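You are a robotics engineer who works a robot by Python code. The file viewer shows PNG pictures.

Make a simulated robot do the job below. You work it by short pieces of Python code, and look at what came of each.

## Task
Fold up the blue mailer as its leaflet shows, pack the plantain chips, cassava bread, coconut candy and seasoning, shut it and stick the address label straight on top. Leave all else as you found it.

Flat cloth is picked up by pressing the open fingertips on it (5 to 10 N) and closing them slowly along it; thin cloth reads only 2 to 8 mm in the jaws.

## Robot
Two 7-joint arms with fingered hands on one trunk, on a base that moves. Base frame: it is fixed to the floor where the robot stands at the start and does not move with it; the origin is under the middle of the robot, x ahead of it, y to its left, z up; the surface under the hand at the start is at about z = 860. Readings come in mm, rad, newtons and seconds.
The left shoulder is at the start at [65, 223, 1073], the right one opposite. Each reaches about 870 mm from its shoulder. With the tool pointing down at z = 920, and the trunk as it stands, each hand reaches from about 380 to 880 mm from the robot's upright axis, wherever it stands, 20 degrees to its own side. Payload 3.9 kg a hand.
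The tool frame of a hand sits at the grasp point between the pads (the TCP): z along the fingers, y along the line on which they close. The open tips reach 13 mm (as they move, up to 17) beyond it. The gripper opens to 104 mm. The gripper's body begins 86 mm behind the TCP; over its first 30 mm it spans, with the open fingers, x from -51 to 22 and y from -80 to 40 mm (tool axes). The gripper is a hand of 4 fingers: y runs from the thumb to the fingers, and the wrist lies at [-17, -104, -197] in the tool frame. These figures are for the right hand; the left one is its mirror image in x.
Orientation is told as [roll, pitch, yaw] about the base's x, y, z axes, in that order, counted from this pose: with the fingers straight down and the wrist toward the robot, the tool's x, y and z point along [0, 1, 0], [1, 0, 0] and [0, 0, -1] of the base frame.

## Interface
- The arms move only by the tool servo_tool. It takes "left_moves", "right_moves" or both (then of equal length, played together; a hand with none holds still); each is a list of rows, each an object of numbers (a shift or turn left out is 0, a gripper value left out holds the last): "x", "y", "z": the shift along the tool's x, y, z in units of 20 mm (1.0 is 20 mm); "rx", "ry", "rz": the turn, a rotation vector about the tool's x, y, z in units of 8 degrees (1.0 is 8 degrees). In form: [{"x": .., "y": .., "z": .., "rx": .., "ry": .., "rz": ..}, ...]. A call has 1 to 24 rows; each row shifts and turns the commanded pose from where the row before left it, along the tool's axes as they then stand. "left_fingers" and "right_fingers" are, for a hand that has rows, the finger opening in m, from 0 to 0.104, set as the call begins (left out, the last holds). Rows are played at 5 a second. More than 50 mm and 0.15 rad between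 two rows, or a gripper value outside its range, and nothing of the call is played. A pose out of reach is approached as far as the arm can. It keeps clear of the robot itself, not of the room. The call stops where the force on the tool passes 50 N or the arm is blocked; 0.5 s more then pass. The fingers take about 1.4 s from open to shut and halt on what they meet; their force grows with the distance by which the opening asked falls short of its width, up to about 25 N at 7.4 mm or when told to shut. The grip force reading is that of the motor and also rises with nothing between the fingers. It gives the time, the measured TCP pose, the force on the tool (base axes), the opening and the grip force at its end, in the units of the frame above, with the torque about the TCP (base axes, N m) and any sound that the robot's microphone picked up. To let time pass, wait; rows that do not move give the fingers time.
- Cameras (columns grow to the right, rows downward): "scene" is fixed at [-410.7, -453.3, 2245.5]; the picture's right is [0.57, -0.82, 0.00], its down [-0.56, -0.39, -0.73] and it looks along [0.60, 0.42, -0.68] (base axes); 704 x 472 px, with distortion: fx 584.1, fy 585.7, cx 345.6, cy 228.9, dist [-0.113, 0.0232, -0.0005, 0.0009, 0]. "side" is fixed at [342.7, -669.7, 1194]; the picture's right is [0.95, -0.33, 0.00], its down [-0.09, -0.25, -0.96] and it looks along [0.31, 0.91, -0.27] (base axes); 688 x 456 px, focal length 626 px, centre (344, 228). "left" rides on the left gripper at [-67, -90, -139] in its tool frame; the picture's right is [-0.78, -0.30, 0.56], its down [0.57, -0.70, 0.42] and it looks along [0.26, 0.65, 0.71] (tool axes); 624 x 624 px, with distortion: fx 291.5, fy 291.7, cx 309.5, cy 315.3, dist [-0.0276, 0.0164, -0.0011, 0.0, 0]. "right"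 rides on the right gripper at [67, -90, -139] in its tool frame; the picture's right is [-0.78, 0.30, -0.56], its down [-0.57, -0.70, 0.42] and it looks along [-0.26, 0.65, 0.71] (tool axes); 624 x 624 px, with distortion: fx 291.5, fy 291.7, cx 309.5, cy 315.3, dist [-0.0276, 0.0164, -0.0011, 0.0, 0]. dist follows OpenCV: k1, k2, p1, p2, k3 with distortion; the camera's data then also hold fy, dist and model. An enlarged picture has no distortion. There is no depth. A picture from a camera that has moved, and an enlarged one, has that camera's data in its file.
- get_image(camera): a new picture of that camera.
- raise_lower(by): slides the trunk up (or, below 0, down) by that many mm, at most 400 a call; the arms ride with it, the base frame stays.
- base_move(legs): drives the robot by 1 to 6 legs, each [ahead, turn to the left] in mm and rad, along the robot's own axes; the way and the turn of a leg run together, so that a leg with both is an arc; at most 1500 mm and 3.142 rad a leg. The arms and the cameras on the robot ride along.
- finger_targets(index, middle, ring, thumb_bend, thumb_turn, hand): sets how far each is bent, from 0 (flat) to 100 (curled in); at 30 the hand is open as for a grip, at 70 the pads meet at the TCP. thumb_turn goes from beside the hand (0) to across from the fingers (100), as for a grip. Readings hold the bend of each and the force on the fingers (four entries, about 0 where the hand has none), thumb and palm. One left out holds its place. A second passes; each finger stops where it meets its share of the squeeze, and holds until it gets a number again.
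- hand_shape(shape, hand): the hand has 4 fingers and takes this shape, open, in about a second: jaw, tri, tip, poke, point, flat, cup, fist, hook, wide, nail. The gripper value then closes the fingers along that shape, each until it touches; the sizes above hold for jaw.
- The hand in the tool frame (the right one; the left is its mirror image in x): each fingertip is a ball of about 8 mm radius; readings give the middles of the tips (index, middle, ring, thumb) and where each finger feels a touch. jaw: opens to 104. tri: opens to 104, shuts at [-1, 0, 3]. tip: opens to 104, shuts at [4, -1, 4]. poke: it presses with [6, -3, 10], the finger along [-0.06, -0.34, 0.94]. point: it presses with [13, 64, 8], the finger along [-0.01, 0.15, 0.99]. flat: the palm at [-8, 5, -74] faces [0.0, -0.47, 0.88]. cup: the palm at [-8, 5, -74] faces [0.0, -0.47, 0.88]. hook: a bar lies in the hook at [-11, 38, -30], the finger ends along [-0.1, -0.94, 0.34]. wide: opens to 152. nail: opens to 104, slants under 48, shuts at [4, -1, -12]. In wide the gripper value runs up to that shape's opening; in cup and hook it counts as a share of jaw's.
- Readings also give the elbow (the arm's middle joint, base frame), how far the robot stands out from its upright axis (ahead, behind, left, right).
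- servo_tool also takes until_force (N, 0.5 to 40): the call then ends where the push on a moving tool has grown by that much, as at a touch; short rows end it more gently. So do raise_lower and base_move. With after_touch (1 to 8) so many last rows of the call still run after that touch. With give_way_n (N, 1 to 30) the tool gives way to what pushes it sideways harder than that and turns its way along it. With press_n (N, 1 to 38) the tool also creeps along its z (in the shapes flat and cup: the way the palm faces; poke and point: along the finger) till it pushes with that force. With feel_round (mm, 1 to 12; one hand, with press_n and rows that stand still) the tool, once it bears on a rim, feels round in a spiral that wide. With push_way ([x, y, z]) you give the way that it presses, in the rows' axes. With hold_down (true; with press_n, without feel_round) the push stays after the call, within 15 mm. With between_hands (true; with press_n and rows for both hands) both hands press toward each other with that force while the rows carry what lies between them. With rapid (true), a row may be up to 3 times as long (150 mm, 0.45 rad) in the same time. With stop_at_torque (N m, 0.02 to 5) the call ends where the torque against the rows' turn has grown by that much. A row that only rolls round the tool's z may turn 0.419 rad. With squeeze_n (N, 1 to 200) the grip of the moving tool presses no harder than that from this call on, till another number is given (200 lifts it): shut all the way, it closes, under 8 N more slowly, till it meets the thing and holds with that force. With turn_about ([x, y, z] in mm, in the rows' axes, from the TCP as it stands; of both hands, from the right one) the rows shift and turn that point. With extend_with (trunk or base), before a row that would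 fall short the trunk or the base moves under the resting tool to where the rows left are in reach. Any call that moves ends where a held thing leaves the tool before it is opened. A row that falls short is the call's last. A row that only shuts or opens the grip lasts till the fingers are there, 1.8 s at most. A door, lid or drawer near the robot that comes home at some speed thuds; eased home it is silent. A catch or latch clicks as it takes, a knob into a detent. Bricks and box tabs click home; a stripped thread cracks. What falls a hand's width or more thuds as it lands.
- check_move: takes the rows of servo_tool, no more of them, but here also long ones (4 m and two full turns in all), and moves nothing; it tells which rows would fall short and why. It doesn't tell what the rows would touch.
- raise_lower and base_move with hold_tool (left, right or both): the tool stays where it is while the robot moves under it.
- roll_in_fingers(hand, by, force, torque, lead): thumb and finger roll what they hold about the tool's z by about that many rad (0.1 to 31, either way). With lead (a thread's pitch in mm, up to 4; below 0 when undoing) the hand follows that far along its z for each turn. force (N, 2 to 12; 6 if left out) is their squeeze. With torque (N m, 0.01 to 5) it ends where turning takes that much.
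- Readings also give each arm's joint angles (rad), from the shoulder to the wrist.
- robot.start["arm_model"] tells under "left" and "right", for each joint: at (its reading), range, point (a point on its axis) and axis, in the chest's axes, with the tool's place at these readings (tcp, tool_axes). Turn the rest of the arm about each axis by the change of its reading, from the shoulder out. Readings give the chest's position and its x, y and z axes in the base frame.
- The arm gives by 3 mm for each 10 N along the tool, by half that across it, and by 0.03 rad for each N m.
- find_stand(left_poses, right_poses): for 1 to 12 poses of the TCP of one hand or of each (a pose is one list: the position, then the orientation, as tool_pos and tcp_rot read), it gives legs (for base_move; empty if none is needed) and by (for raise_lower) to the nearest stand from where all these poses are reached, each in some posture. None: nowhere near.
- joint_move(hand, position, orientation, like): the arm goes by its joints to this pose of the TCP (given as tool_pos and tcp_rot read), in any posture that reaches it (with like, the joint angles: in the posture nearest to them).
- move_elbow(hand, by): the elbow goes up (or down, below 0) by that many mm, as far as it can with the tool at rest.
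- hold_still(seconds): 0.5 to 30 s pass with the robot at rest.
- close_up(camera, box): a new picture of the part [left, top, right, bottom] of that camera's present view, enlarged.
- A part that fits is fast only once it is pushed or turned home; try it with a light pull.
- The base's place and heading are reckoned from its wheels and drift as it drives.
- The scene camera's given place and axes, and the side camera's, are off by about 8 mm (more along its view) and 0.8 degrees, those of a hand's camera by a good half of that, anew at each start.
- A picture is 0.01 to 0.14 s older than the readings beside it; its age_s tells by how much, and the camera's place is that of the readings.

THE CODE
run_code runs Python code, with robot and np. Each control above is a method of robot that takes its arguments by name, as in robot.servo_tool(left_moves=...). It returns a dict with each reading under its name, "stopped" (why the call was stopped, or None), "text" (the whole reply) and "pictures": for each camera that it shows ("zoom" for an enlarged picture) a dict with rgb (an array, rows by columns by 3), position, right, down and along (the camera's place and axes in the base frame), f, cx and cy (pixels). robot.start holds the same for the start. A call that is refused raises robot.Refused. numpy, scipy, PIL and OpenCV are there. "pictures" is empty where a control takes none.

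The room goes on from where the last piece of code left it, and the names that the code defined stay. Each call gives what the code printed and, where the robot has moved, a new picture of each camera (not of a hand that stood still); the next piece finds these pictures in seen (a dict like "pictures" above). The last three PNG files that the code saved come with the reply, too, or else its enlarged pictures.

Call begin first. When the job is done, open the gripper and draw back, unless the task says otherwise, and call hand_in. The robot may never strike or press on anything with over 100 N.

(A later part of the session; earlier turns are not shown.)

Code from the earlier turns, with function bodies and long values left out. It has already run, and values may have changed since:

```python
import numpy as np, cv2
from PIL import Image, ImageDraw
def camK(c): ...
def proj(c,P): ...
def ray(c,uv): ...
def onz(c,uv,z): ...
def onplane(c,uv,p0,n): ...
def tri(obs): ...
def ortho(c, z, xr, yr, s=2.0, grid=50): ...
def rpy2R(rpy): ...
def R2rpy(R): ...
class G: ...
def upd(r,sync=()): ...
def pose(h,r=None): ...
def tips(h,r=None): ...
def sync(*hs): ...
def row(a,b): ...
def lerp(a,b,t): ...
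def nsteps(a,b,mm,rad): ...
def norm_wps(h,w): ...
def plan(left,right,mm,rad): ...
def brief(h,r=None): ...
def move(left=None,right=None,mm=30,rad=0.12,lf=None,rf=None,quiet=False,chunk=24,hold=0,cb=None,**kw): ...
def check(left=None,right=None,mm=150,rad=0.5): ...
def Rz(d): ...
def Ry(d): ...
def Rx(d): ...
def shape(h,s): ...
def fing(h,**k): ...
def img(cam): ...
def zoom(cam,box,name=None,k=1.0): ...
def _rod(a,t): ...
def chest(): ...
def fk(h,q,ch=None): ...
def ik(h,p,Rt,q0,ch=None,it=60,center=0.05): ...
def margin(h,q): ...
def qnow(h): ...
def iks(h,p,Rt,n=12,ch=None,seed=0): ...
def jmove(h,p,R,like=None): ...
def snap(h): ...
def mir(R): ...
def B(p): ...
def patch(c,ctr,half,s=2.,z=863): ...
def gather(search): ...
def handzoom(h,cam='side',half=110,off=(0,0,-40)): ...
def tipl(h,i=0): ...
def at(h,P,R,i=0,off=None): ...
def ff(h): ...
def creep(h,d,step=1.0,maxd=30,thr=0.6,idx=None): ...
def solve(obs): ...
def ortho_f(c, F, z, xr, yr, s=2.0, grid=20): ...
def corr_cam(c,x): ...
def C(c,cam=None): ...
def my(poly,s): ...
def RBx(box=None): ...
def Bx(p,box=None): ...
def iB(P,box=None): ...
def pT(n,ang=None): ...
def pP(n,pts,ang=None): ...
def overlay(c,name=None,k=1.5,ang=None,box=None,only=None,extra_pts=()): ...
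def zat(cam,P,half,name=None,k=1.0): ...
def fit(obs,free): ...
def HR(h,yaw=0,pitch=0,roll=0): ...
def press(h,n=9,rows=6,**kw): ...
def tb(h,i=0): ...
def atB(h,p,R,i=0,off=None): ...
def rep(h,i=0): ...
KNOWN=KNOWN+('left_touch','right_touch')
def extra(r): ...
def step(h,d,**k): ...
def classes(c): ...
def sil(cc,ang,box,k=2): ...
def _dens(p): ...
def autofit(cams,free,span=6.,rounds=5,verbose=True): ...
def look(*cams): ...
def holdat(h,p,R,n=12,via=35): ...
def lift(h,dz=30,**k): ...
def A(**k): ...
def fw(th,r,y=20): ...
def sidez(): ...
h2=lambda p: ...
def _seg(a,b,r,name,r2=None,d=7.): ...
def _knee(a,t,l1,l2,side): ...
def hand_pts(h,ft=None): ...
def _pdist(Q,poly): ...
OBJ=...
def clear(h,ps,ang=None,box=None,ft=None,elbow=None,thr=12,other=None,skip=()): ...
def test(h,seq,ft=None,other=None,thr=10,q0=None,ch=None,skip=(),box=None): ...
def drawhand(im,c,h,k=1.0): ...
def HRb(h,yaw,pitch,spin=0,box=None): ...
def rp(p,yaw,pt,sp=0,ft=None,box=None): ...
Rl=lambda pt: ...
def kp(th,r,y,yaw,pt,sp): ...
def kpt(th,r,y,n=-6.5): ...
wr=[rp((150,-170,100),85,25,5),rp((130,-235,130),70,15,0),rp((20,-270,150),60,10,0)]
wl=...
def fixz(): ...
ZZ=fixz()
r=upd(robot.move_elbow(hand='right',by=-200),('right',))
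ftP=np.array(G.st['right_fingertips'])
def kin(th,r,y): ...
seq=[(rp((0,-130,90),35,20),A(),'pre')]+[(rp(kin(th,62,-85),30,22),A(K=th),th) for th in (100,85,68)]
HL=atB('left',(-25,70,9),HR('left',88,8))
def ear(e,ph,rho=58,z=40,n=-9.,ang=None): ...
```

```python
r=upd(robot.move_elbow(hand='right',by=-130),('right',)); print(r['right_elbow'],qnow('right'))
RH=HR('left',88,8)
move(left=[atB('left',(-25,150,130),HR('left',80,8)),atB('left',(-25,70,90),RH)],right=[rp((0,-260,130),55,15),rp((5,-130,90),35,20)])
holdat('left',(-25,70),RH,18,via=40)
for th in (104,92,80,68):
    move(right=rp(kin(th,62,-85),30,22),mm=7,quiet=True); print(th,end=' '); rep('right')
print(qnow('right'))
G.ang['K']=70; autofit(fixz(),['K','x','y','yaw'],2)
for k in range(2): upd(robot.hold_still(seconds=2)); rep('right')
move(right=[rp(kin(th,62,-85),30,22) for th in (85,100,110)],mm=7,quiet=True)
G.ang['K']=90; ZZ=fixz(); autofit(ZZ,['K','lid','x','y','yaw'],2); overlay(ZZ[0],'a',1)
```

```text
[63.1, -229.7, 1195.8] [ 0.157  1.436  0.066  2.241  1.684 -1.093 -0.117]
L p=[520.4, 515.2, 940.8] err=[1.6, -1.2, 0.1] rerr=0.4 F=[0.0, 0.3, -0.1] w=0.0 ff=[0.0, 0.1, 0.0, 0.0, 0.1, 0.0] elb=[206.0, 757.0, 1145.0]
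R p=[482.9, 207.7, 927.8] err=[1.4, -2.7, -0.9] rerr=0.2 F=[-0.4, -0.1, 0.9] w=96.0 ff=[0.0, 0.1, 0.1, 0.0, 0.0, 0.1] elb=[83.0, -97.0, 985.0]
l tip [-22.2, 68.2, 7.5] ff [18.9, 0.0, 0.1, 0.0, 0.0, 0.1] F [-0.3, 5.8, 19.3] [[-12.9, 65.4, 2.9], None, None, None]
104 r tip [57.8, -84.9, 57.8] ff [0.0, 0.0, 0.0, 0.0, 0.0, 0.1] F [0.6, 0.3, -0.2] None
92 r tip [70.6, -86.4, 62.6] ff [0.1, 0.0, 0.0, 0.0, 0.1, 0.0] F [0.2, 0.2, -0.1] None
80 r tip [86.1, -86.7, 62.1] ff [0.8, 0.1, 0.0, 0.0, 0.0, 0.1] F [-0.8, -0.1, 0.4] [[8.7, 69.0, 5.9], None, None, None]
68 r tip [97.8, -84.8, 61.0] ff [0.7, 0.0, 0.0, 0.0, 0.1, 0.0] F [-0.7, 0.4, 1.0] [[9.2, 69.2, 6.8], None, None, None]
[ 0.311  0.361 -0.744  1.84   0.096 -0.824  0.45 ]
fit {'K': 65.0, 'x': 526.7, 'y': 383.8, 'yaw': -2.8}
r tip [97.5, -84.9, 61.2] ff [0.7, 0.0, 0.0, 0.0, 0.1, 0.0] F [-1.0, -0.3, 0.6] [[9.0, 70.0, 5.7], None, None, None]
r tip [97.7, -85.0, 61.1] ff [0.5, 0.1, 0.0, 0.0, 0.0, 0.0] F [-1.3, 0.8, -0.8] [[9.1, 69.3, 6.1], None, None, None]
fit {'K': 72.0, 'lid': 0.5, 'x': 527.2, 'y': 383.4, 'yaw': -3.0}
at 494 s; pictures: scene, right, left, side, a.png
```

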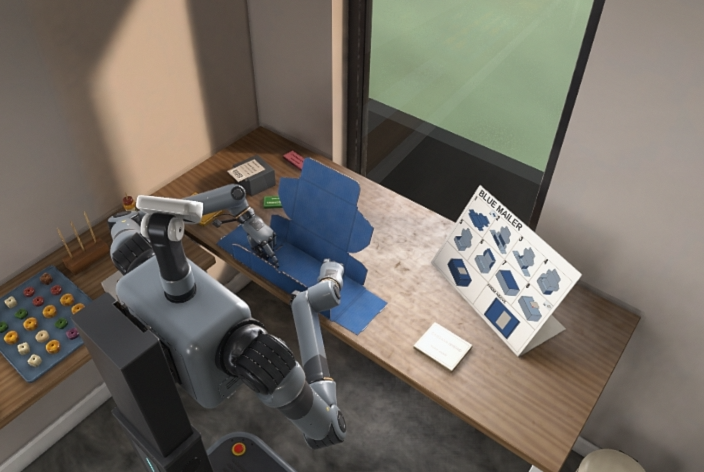

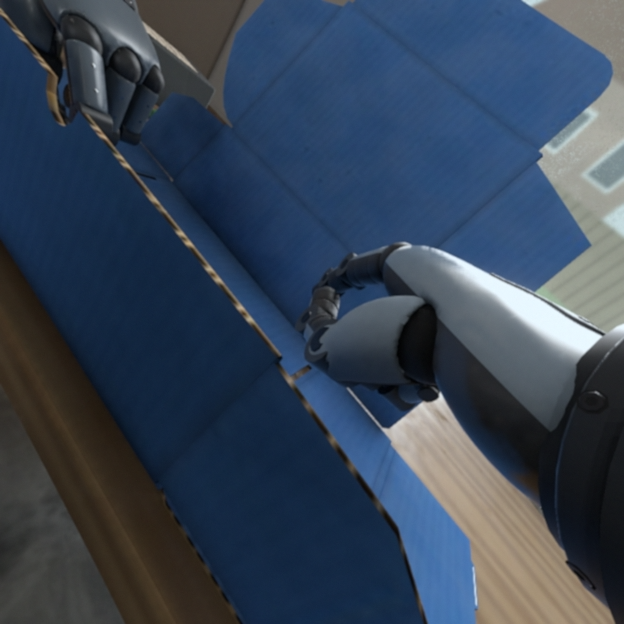

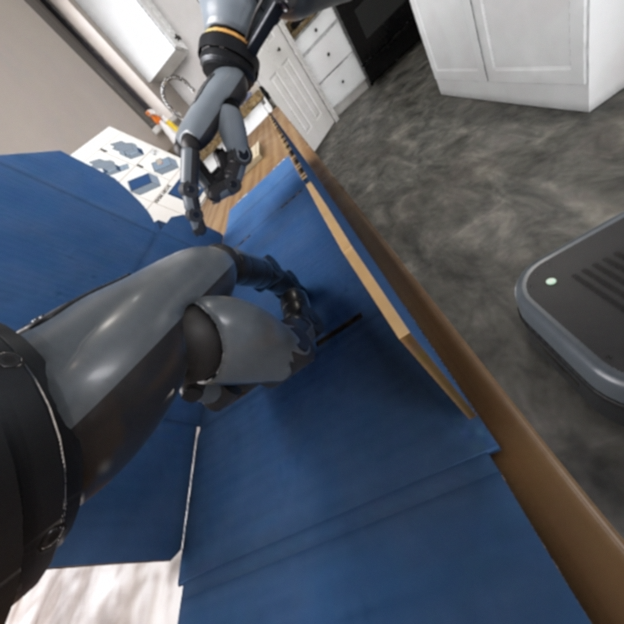

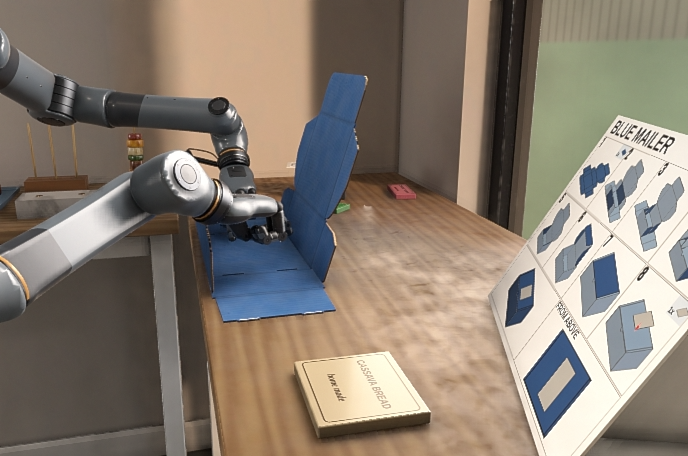

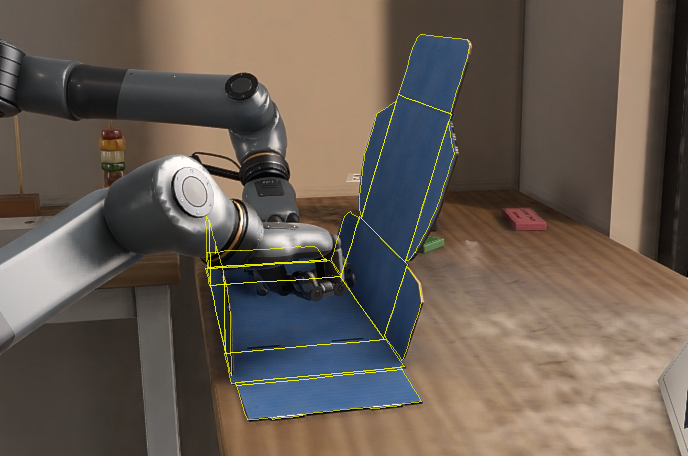

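```python
move(right=[rp((10,-130,95),35,18),rp((0,-230,130),45,10)],quiet=True)
r=upd(robot.move_elbow(hand='right',by=200),('right',)); print(r['right_elbow'],qnow('right'))
move(right=[rp((-40,-260,130),70,10),rp((-105,-250,110),85,10)]); print(qnow('right'))
autofit(fixz()+look('right'),['x','y','yaw','F','K'],1.5)
G.ang['F']=90.
move(right=[rp((-105,-200,60),85,10),rp(ear('eFR',-12,64,32),85,10)],mm=15); print(qnow('right'))
def earfold(h,e,yw,phs,z=32,pt=10,ang=None):
    for ph in phs:
        R=HRb(h,yw,pt); move(**{h:atB(h,ear(e,ph,62 if ph<50 else 58,z,ang=ang),R)},mm=7,quiet=True); print(ph,end=' '); rep(h)
        if ff(h).max()>7: break
earfold('right','eFR',85,(8,25,45,65,85,105,120))
G.ang['eFR']=118; ZZ=fixz(); autofit(ZZ+look('left'),['eFR','F','x','y','yaw'],2); overlay(ZZ[1],'a',1.3)
```

```text
[136.3, -214.5, 1266.7] [ 1.082  1.569 -1.447  2.351  0.915 -0.393  0.586]
R p=[414.1, 75.3, 958.4] err=[0.5, -0.2, -1.2] rerr=0.3 F=[-0.6, 0.4, 0.4] w=96.0 ff=[0.0, 0.1, 0.0, 0.0, 0.0, 0.1] elb=[137.0, -220.0, 1283.0]
[ 1.127  1.58  -1.34   2.162  2.346 -0.726 -1.154]
fit {'x': 526.5, 'y': 382.1, 'yaw': -2.8, 'F': 89.5, 'K': 71.5}
R p=[420.4, 140.8, 881.7] err=[1.1, -1.1, -1.4] rerr=0.2 F=[-0.4, -0.3, 0.2] w=96.0 ff=[0.0, 0.1, 0.0, 0.0, 0.0, 0.0] elb=[192.0, -195.0, 1239.0]
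[ 1.143  1.33  -1.524  2.122  2.098 -0.497 -0.995]
8 r tip [-80.7, -184.0, 33.7] ff [0.4, 0.0, 0.1, 0.0, 0.1, 0.0] F [-1.5, 0.4, 0.2] [[6.5, 64.1, -0.5], None, None, None]
25 r tip [-63.6, -181.9, 33.8] ff [3.4, 0.0, 0.1, 0.0, 0.0, 0.1] F [-2.8, -2.5, 0.7] [[8.2, 67.5, 4.9], None, None, None]
45 r tip [-42.8, -167.8, 32.7] ff [1.2, 0.0, 0.1, 0.0, 0.0, 0.1] F [-1.2, -1.9, -0.3] [[9.0, 72.2, 6.1], None, None, None]
65 r tip [-31.5, -156.8, 33.0] ff [2.0, 0.1, 0.1, 0.0, 0.0, 0.0] F [-0.5, -1.6, 0.6] [[8.1, 68.5, 5.8], None, None, None]
85 r tip [-21.5, -131.3, 34.1] ff [0.9, 0.1, 0.0, 0.0, 0.0, 0.0] F [-0.3, -1.1, -1.3] [[10.3, 71.4, 5.4], None, None, None]
105 r tip [-21.8, -115.8, 32.4] ff [0.8, 0.0, 0.1, 0.1, 0.0, 0.0] F [-0.1, -0.7, 0.4] [[16.6, 65.9, 6.9], None, None, None]
120 r tip [-25.6, -98.5, 32.9] ff [1.1, 0.0, 0.1, 0.0, 0.0, 0.1] F [1.3, -0.3, -0.5] [[18.0, 69.1, 6.6], None, None, None]
fit {'eFR': 126.1, 'F': 92.4, 'x': 527.4, 'y': 383.2, 'yaw': -2.2}
at 511 s; pictures: scene, right, left, side, a.png
```

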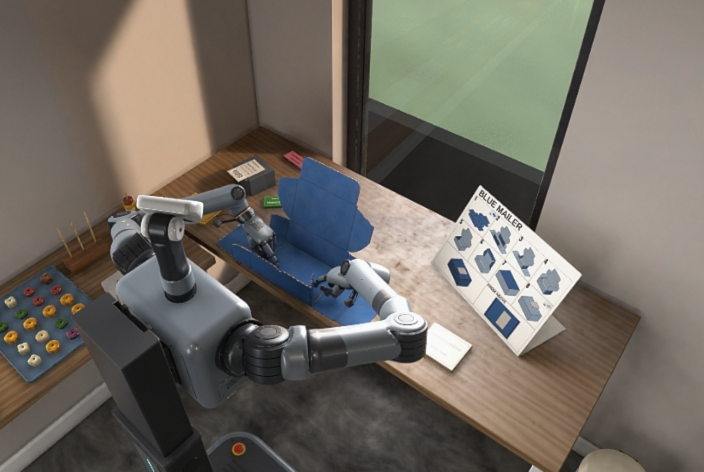

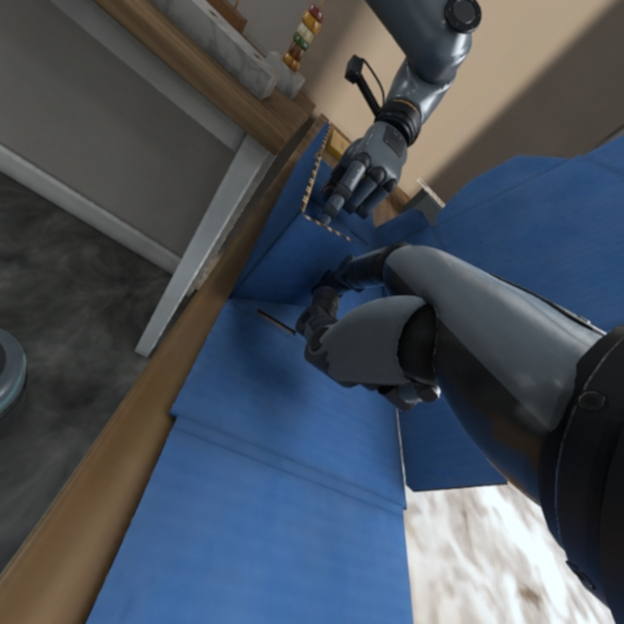

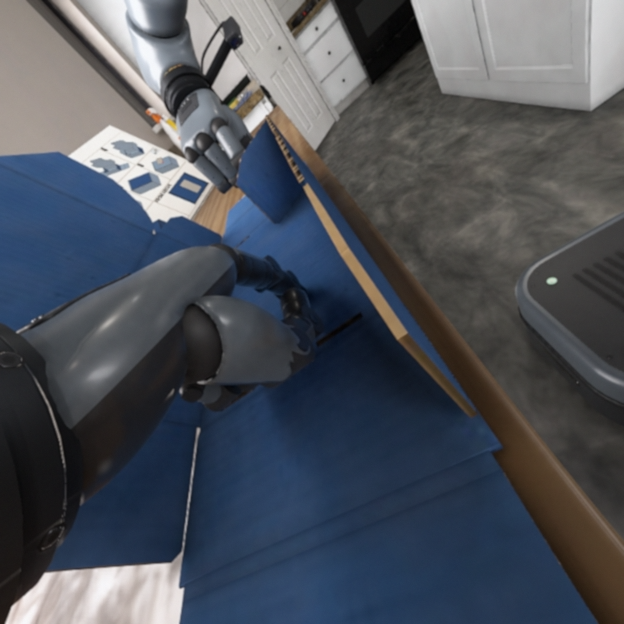

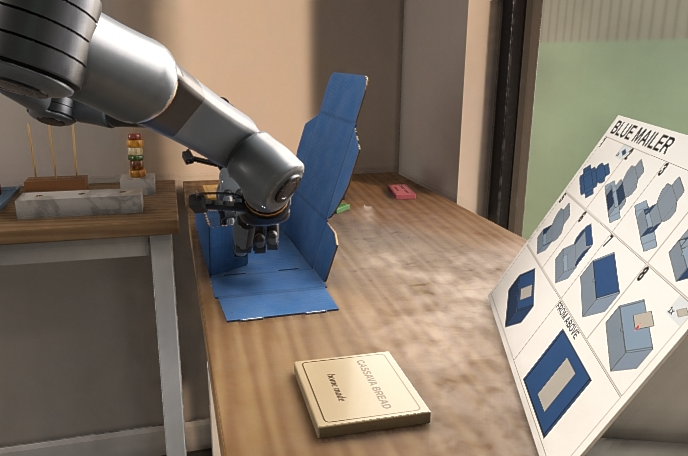

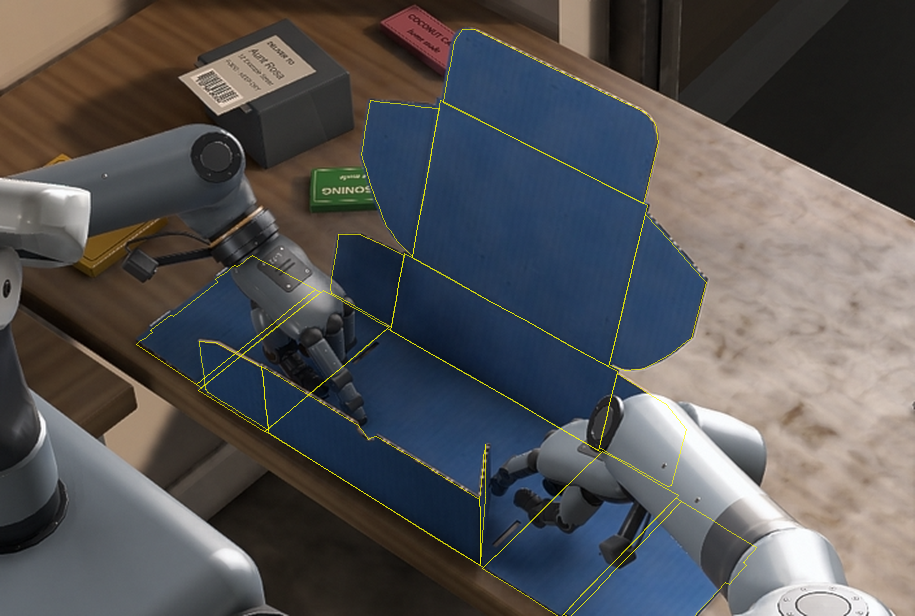

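```python
upd(robot.hold_still(seconds=15)); rep('right')
R=HRb('right',85,10)
move(right=[atB('right',ear('eFR',ph,58,32),R) for ph in (105,88,70)],mm=7,quiet=True); rep('right')
move(right=[rp((-20,-215,50),85,10),rp((20,-250,70),85,10)],quiet=True)
G.ang['eFR']=88; ZZ=[zoom('scene',[230,235,370,330]),zoom('side',[180,200,380,330])]; cs=look('left','right')
Image.fromarray(np.hstack([np.array(overlay(ZZ[0],k=1))[:456],overlay(ZZ[1],k=1)])).save('a.png')
```

```text
r tip [-27.5, -99.4, 33.0] ff [0.7, 0.1, 0.0, 0.1, 0.0, 0.0] F [0.4, -0.4, -0.8] [[18.3, 68.7, 6.2], None, None, None]
r tip [-28.1, -151.1, 29.3] ff [0.1, 0.0, 0.0, 0.0, 0.0, 0.0] F [-0.1, 0.3, 0.3] None
at 530 s; pictures: scene, right, side, a.png
```

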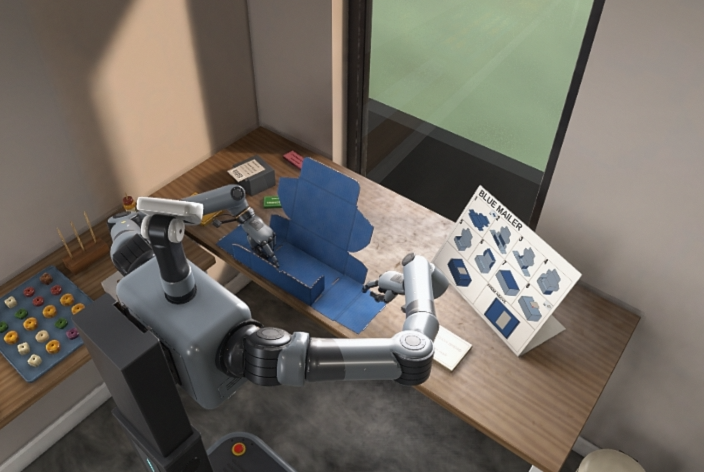

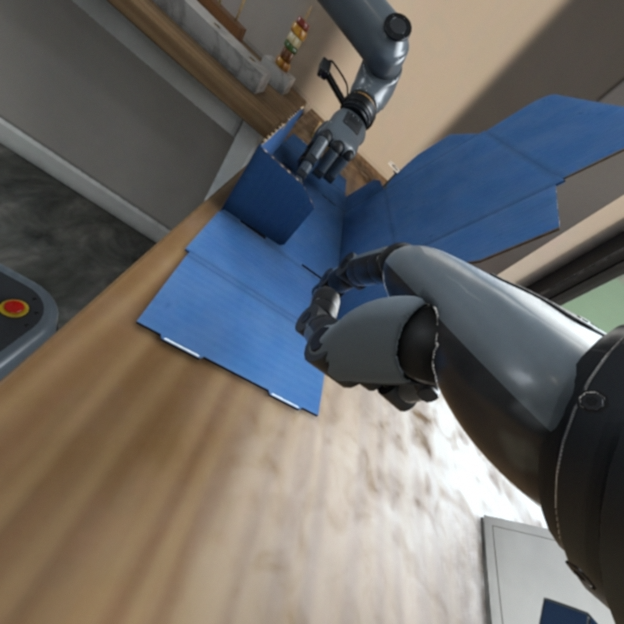

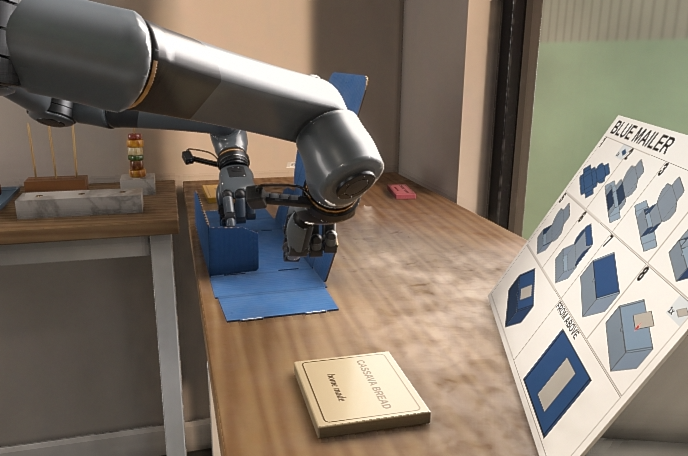

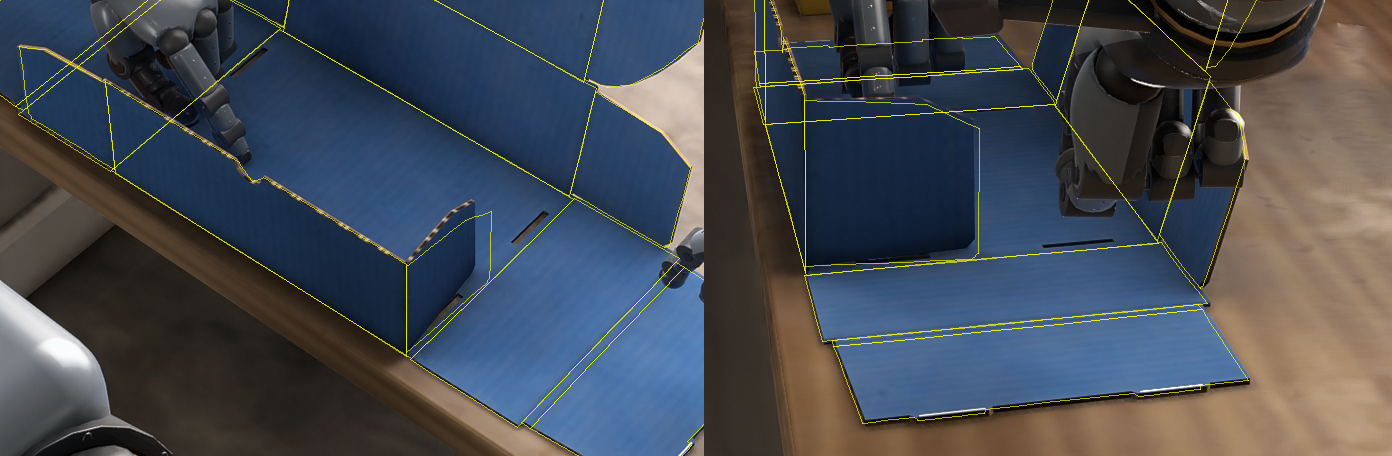

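```python
G.ang['eFR']=97; G.ang['F']=91.
a88=A(K=89)
path=[rp((60,-260,60),82,10),rp((118,-235,36),82,10),rp(ear('eKR',-26,68,32,ang=a88),82,10)]
test('right',[(p,A(),i) for i,p in enumerate(path)],thr=15)
move(right=path,mm=15)
earfold('right','eKR',82,(-10,5,20,35,50),ang=a88)
G.ang.update(K=92,eKR=45); ZZ=fixz(); autofit(ZZ,['K'],2)
earfold('right','eKR',80,(65,85,100,112),ang=a88)
G.ang.update(eKR=116); ZZ=fixz(); autofit(ZZ,['K','x','y','yaw'],1)
ZZ=[zoom('scene',[230,235,370,330]),zoom('side',[180,200,380,330])]
Image.fromarray(np.hstack([np.array(overlay(ZZ[0],k=1))[:456],overlay(ZZ[1],k=1)])).save('a.png')
```

```text
0 m0.75(j6) 
1 m0.70(j6) 
2 m0.76(j6) eKR/idxM:6 eKR/idxP:6 eKR/thTip:9
R p=[643.6, 137.7, 881.3] err=[1.2, -0.5, -1.4] rerr=0.2 F=[0.1, -0.5, -0.2] w=95.8 ff=[0.0, 0.0, 0.1, 0.0, 0.1, 0.0] elb=[314.0, -68.0, 1172.0]
-10 r tip [103.4, -179.0, 33.8] ff [0.3, 0.1, 0.1, 0.0, 0.0, 0.1] F [0.2, 0.5, 0.2] None
5 r tip [85.9, -182.0, 31.0] ff [0.5, 0.1, 0.0, 0.0, 0.1, 0.0] F [-0.0, 0.6, 0.4] [[21.7, 54.6, -38.3], None, None, None]
20 r tip [69.1, -182.5, 33.4] ff [0.8, 0.0, 0.0, 0.1, 0.0, 0.1] F [0.8, -0.6, -0.1] [[21.7, 60.6, -15.8], None, None, None]
35 r tip [55.8, -173.8, 32.6] ff [1.2, 0.1, 0.0, 0.0, 0.1, 0.0] F [0.0, -1.1, 0.2] [[18.5, 70.5, 6.2], None, None, None]
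50 r tip [43.8, -166.7, 33.5] ff [1.0, 0.0, 0.0, 0.0, 0.0, 0.0] F [1.5, -2.0, -0.3] [[18.1, 67.6, 1.0], None, None, None]
fit {'K': 89.6}
65 r tip [32.9, -151.6, 35.5] ff [0.9, 0.0, 0.0, 0.0, 0.1, 0.0] F [0.7, -1.0, -0.3] [[17.8, 69.3, 5.2], None, None, None]
85 r tip [25.8, -132.8, 35.0] ff [0.7, 0.1, 0.0, 0.0, 0.0, 0.1] F [-0.5, -0.9, 0.4] [[18.0, 69.8, 7.0], None, None, None]
100 r tip [21.9, -121.5, 33.2] ff [0.6, 0.0, 0.0, 0.1, 0.0, 0.1] F [-0.5, -1.1, 0.3] [[9.5, 69.2, 6.2], None, None, None]
112 r tip [24.8, -105.7, 35.0] ff [0.9, 0.0, 0.0, 0.1, 0.0, 0.0] F [0.6, -0.4, 0.0] [[9.3, 68.8, 5.1], None, None, None]
fit {'K': 85.6, 'x': 528.2, 'y': 384.7, 'yaw': -2.2}
at 543 s; pictures: scene, right, left, side, a.png
```

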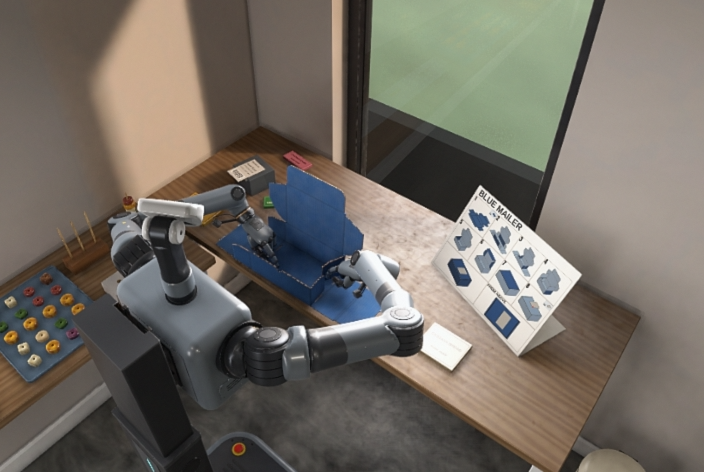

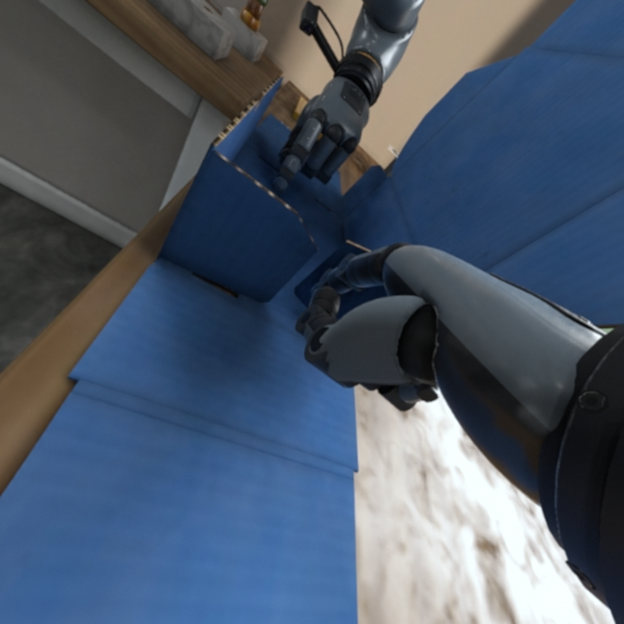

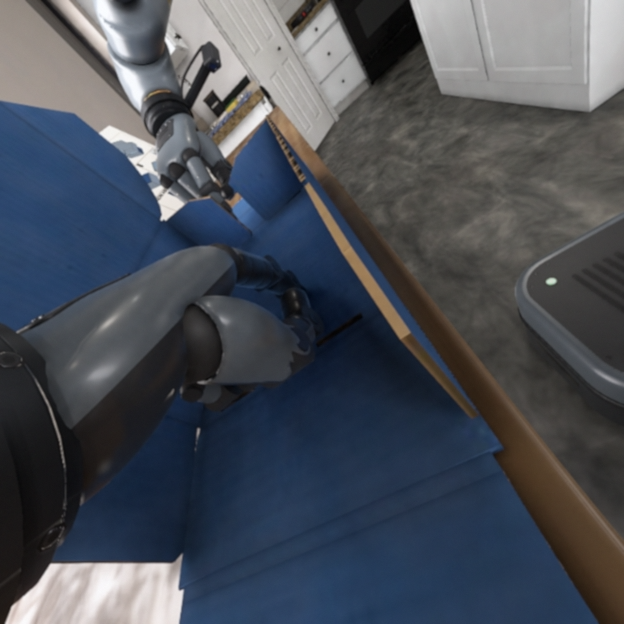

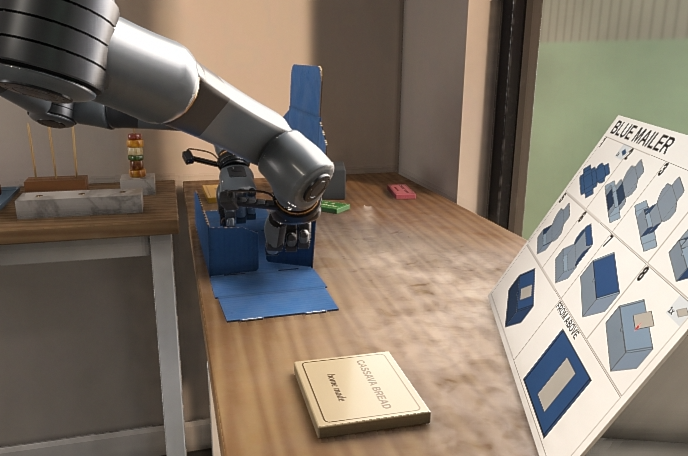

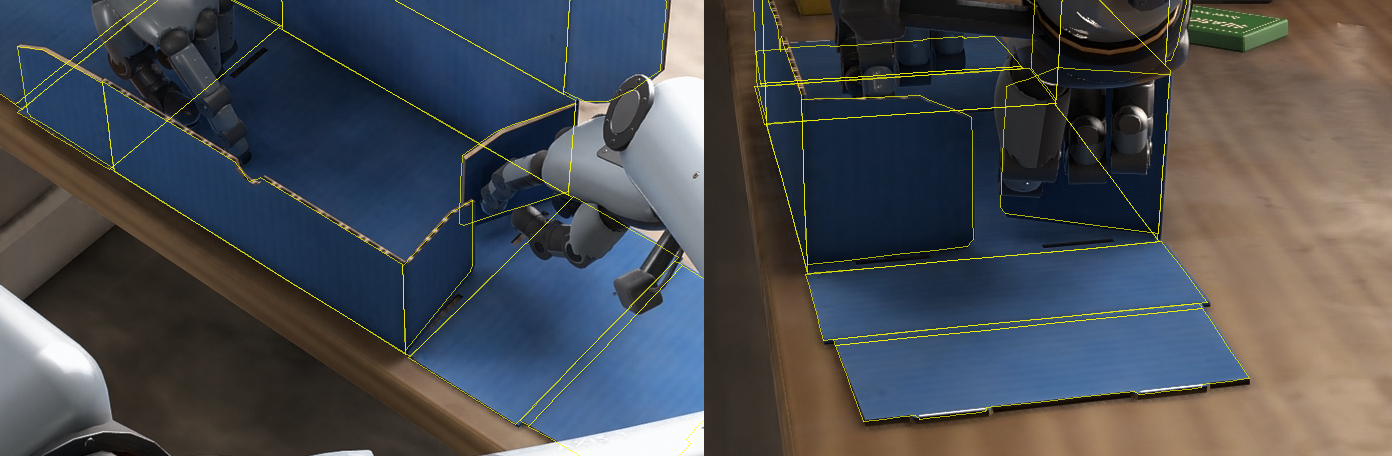

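```python
upd(robot.hold_still(seconds=15)); rep('right')
R=HRb('right',80,10)
move(right=[atB('right',ear('eKR',ph,58,32,ang=a88),R) for ph in (100,85,68)],mm=7,quiet=True); rep('right')
move(right=rp((5,-160,35),85,8),quiet=True)
holdat('right',(0,-152),HR('right',85,6),20,via=25)
lift('left',20)
move(left=[atB('left',(-25,110,60),HR('left',88,10)),atB('left',(-30,235,70),HR('left',85,10))],quiet=True)
G.ang.update(eKR=90,K=85)
ZZ=[zoom('scene',[230,235,370,330]),zoom('side',[180,200,380,330])]; autofit(fixz()+look('left'),['K','x','y','yaw'],1)
Image.fromarray(np.hstack([np.array(overlay(ZZ[0],k=1))[:456],np.array(overlay(look('left')[0],k=456/624))])).save('a.png')
path=[atB('left',(-100,235,50),HR('left',85,10)),atB('left',ear('eFL',-12,64,32),HR('left',85,10))]
test('left',[(p,A(),i) for i,p in enumerate(path)],thr=20)
```

```text
r tip [24.0, -106.9, 35.2] ff [0.6, 0.0, 0.1, 0.0, 0.1, 0.0] F [0.2, -1.7, 0.8] [[9.5, 69.6, 6.3], None, None, None]
r tip [31.2, -148.0, 34.1] ff [0.0, 0.0, 0.0, 0.0, 0.0, 0.0] F [-0.3, 0.3, -0.4] None
r tip [1.5, -147.8, 7.7] ff [20.0, 0.0, 0.0, 0.1, 0.2, 0.1] F [-2.3, -6.9, 19.9] [[15.4, 66.0, 3.8], None, None, None]
fit {'K': 83.0, 'x': 527.7, 'y': 384.4, 'yaw': -2.2}
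0 m0.52(j6) table2/idxTip:5 table2/idxD:13
1 m0.60(j6) eFL/idxD:12 eFL/idxM:12 eFL/idxP:13 table2/thD:13 table2/thM:15 table2/thTip:15
at 569 s; pictures: scene, right, left, side, a.png
```

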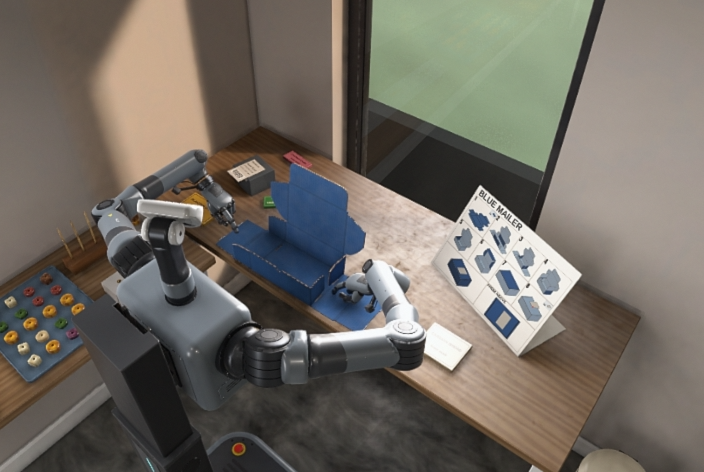

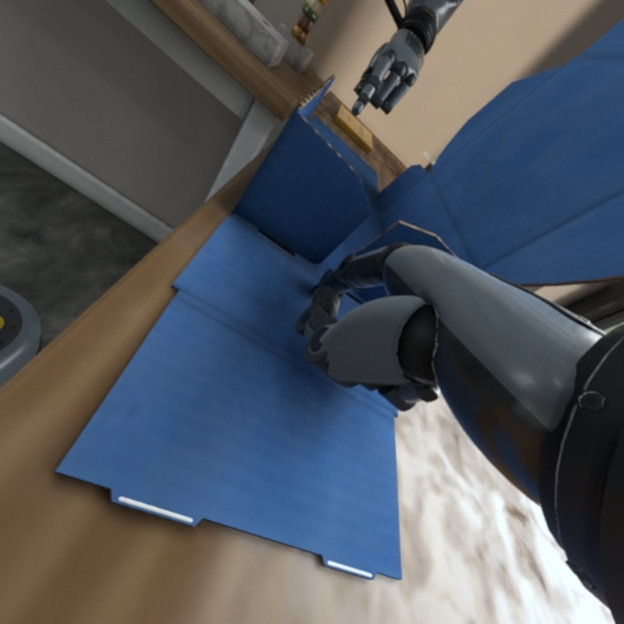

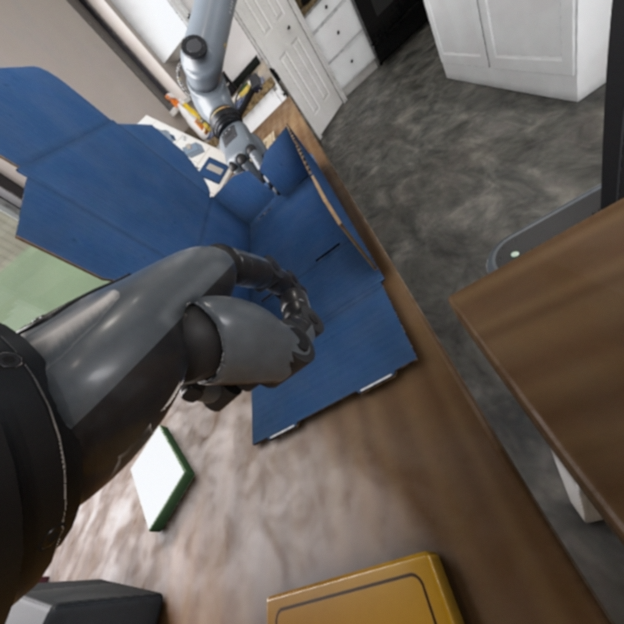

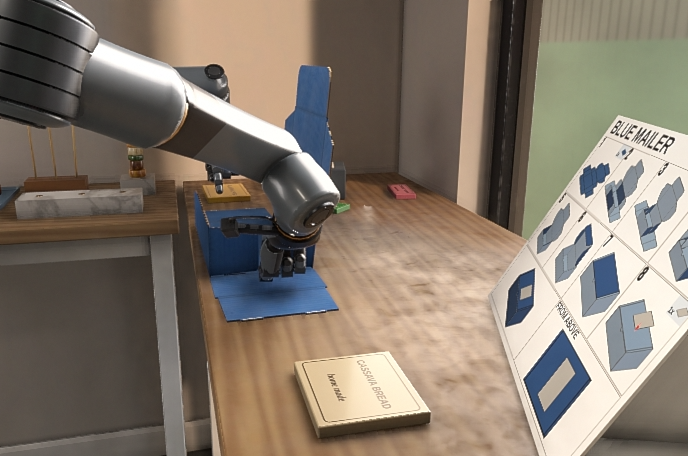

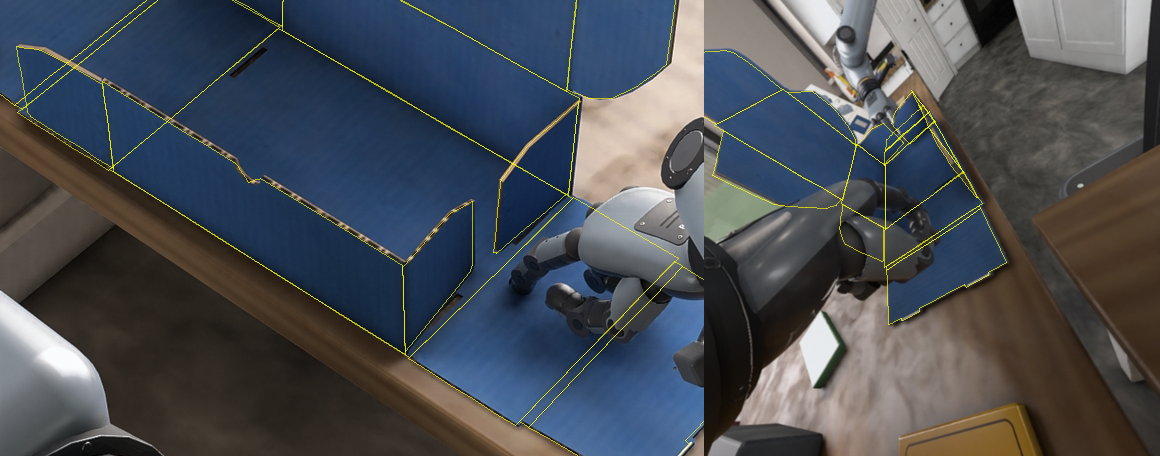

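```python
print(tri([(C(look('left')[0]),(450,298)),(C(look('side')[0]),(177,221))]))
OBJ['table2']=(OBJ['table2'][0],880)
G.ang['F']=90.
path=[atB('left',(-100,235,55),HR('left',85,10)),atB('left',ear('eFL',-12,64,34),HR('left',85,10))]
move(left=path,mm=15)
earfold('left','eFL',85,(8,25,45,65,85,100,112),z=34)
G.ang['eFL']=115
ZZ=[zoom('scene',[215,205,355,300])]; autofit(fixz()+look('right'),['x','y','yaw'],1)
overlay(ZZ[0],'a',1.2)
```

```text
(array([421.78235869, 647.95656119, 856.35016325]), [1.5, 1.5])
L p=[446.4, 636.1, 876.8] err=[4.0, 3.0, -7.5] rerr=2.1 F=[0.7, 0.3, 0.9] w=96.0 ff=[0.1, 0.1, 0.0, 0.0, 0.0, 0.1] elb=[126.0, 784.0, 1164.0]
8 l tip [-79.5, 186.2, 26.4] ff [0.5, 0.0, 0.1, 0.1, 0.1, 0.1] F [-0.7, -0.6, 0.0] [[-5.7, 64.1, 0.2], None, None, None]
25 l tip [-60.6, 183.4, 27.3] ff [1.4, 0.0, 0.0, 0.1, 0.0, 0.1] F [-0.5, 0.2, 0.5] [[-8.0, 68.9, 5.0], None, None, None]
45 l tip [-40.8, 173.8, 27.2] ff [0.9, 0.0, 0.1, 0.0, 0.1, 0.0] F [-1.2, -0.3, 0.7] [[-9.6, 70.0, 4.7], None, None, None]
65 l tip [-31.1, 156.9, 23.3] ff [0.7, 0.1, 0.0, 0.1, 0.1, 0.1] F [0.2, 1.3, 0.2] [[-9.1, 68.2, 6.0], None, None, None]
85 l tip [-22.3, 136.2, 26.1] ff [0.9, 0.0, 0.0, 0.0, 0.0, 0.0] F [0.9, 0.0, -1.2] [[-8.1, 70.1, 5.9], None, None, None]
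100 l tip [-21.3, 122.7, 23.1] ff [0.9, 0.0, 0.1, 0.1, 0.0, 0.0] F [1.0, 0.8, -0.7] [[-17.8, 68.7, 6.6], None, None, None]
112 l tip [-22.3, 109.6, 24.1] ff [0.8, 0.1, 0.0, 0.0, 0.1, 0.1] F [-0.8, 0.4, 0.3] [[-18.0, 68.5, 6.1], None, None, None]
fit {'x': 527.7, 'y': 380.2, 'yaw': -2.3}
at 578 s; pictures: scene, right, left, side, a.png
```

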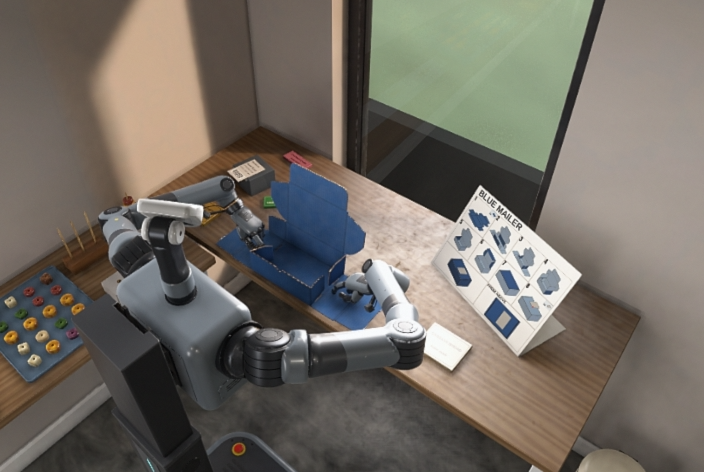

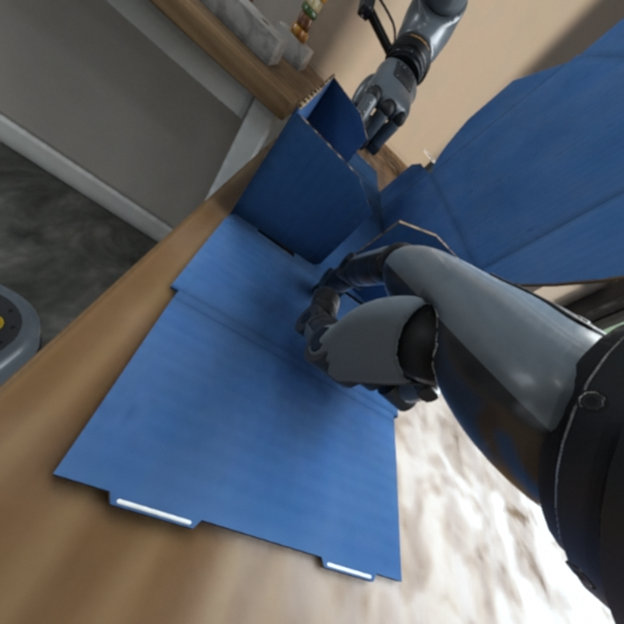

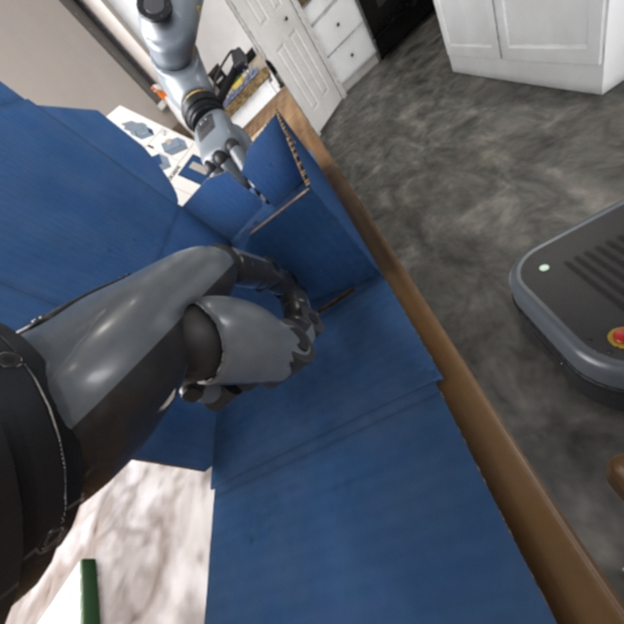

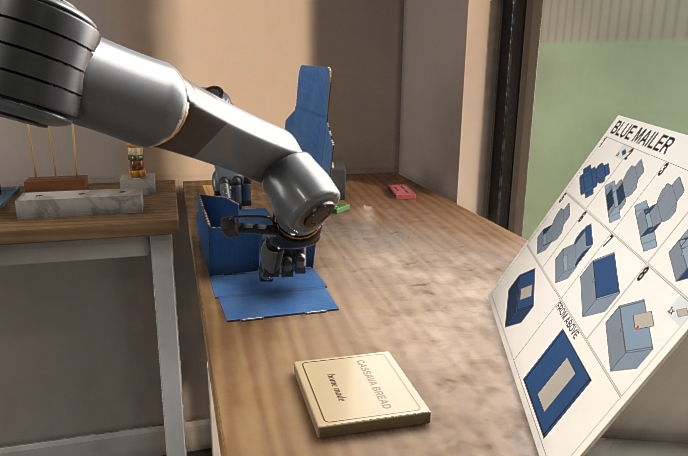

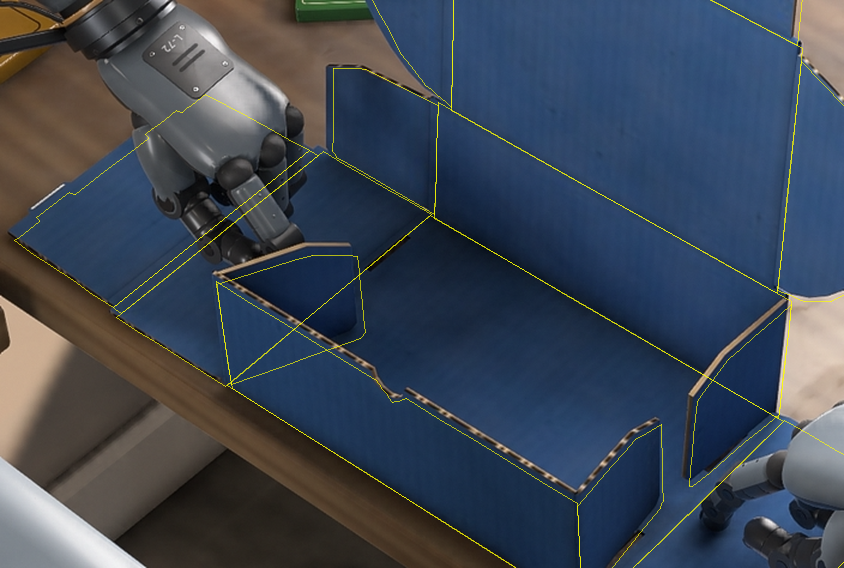

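```python
G.box.update(x=527.7,y=384.4,yaw=-2.2)
lib2=open('lib2.py').read().replace("    P=plan(left,right,mm,rad)\n    for h in P: P[h]+=[P[h][-1]]*hold","""    left=norm_wps('left',left); right=norm_wps('right',right)
    for h,w in (('left',left),('right',right)):
        if w is not None and max(G.st[h+'_finger forces'])<0.4 and np.linalg.norm(G.st[h+'_wrist_force'])<2.5:
            p,R=pose(h)
            if np.linalg.norm(p-G.cmd[h][0])>3.0 or Rot.from_matrix(R@G.cmd[h][1].T).magnitude()>0.014: sync(h)
    P=plan(left,right,mm,rad)
    for h in P: P[h]+=[P[h][-1]]*hold""")
open('lib2.py','w').write(lib2); exec(lib2)
def extra(r): return [l for l in r['text'].split('\n') if l.strip() and not l.startswith(KNOWN)]
step('left',(0,-2.5,0)); upd(robot.hold_still(seconds=15)); rep('left')
R=HRb('left',85,10)
move(left=[atB('left',ear('eFL',ph,58,34),R) for ph in (100,85,68)],mm=7,quiet=True)
R=HRb('left',82,10)
path=[atB('left',(-20,215,50),R),atB('left',(50,250,60),R),atB('left',(112,232,40),R),atB('left',ear('eKL',-20,68,34,ang=a88),R)]
G.ang['eFL']=90
test('left',[(p,A(),i) for i,p in enumerate(path)],thr=25)
```

```text
l tip [-22.5, 107.2, 22.3] ff [0.6, 0.1, 0.1, 0.0, 0.0, 0.0] F [-0.9, 1.0, -0.2] [[-18.5, 69.1, 5.8], None, None, None]
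0 m0.54(j6) 
1 m0.43(j6) 
2 UNREACH 18 1 
3 m0.44(j6) eKL/idxM:13 eKL/idxP:14 eKL/thTip:15
at 596 s; pictures: scene, left, side
```

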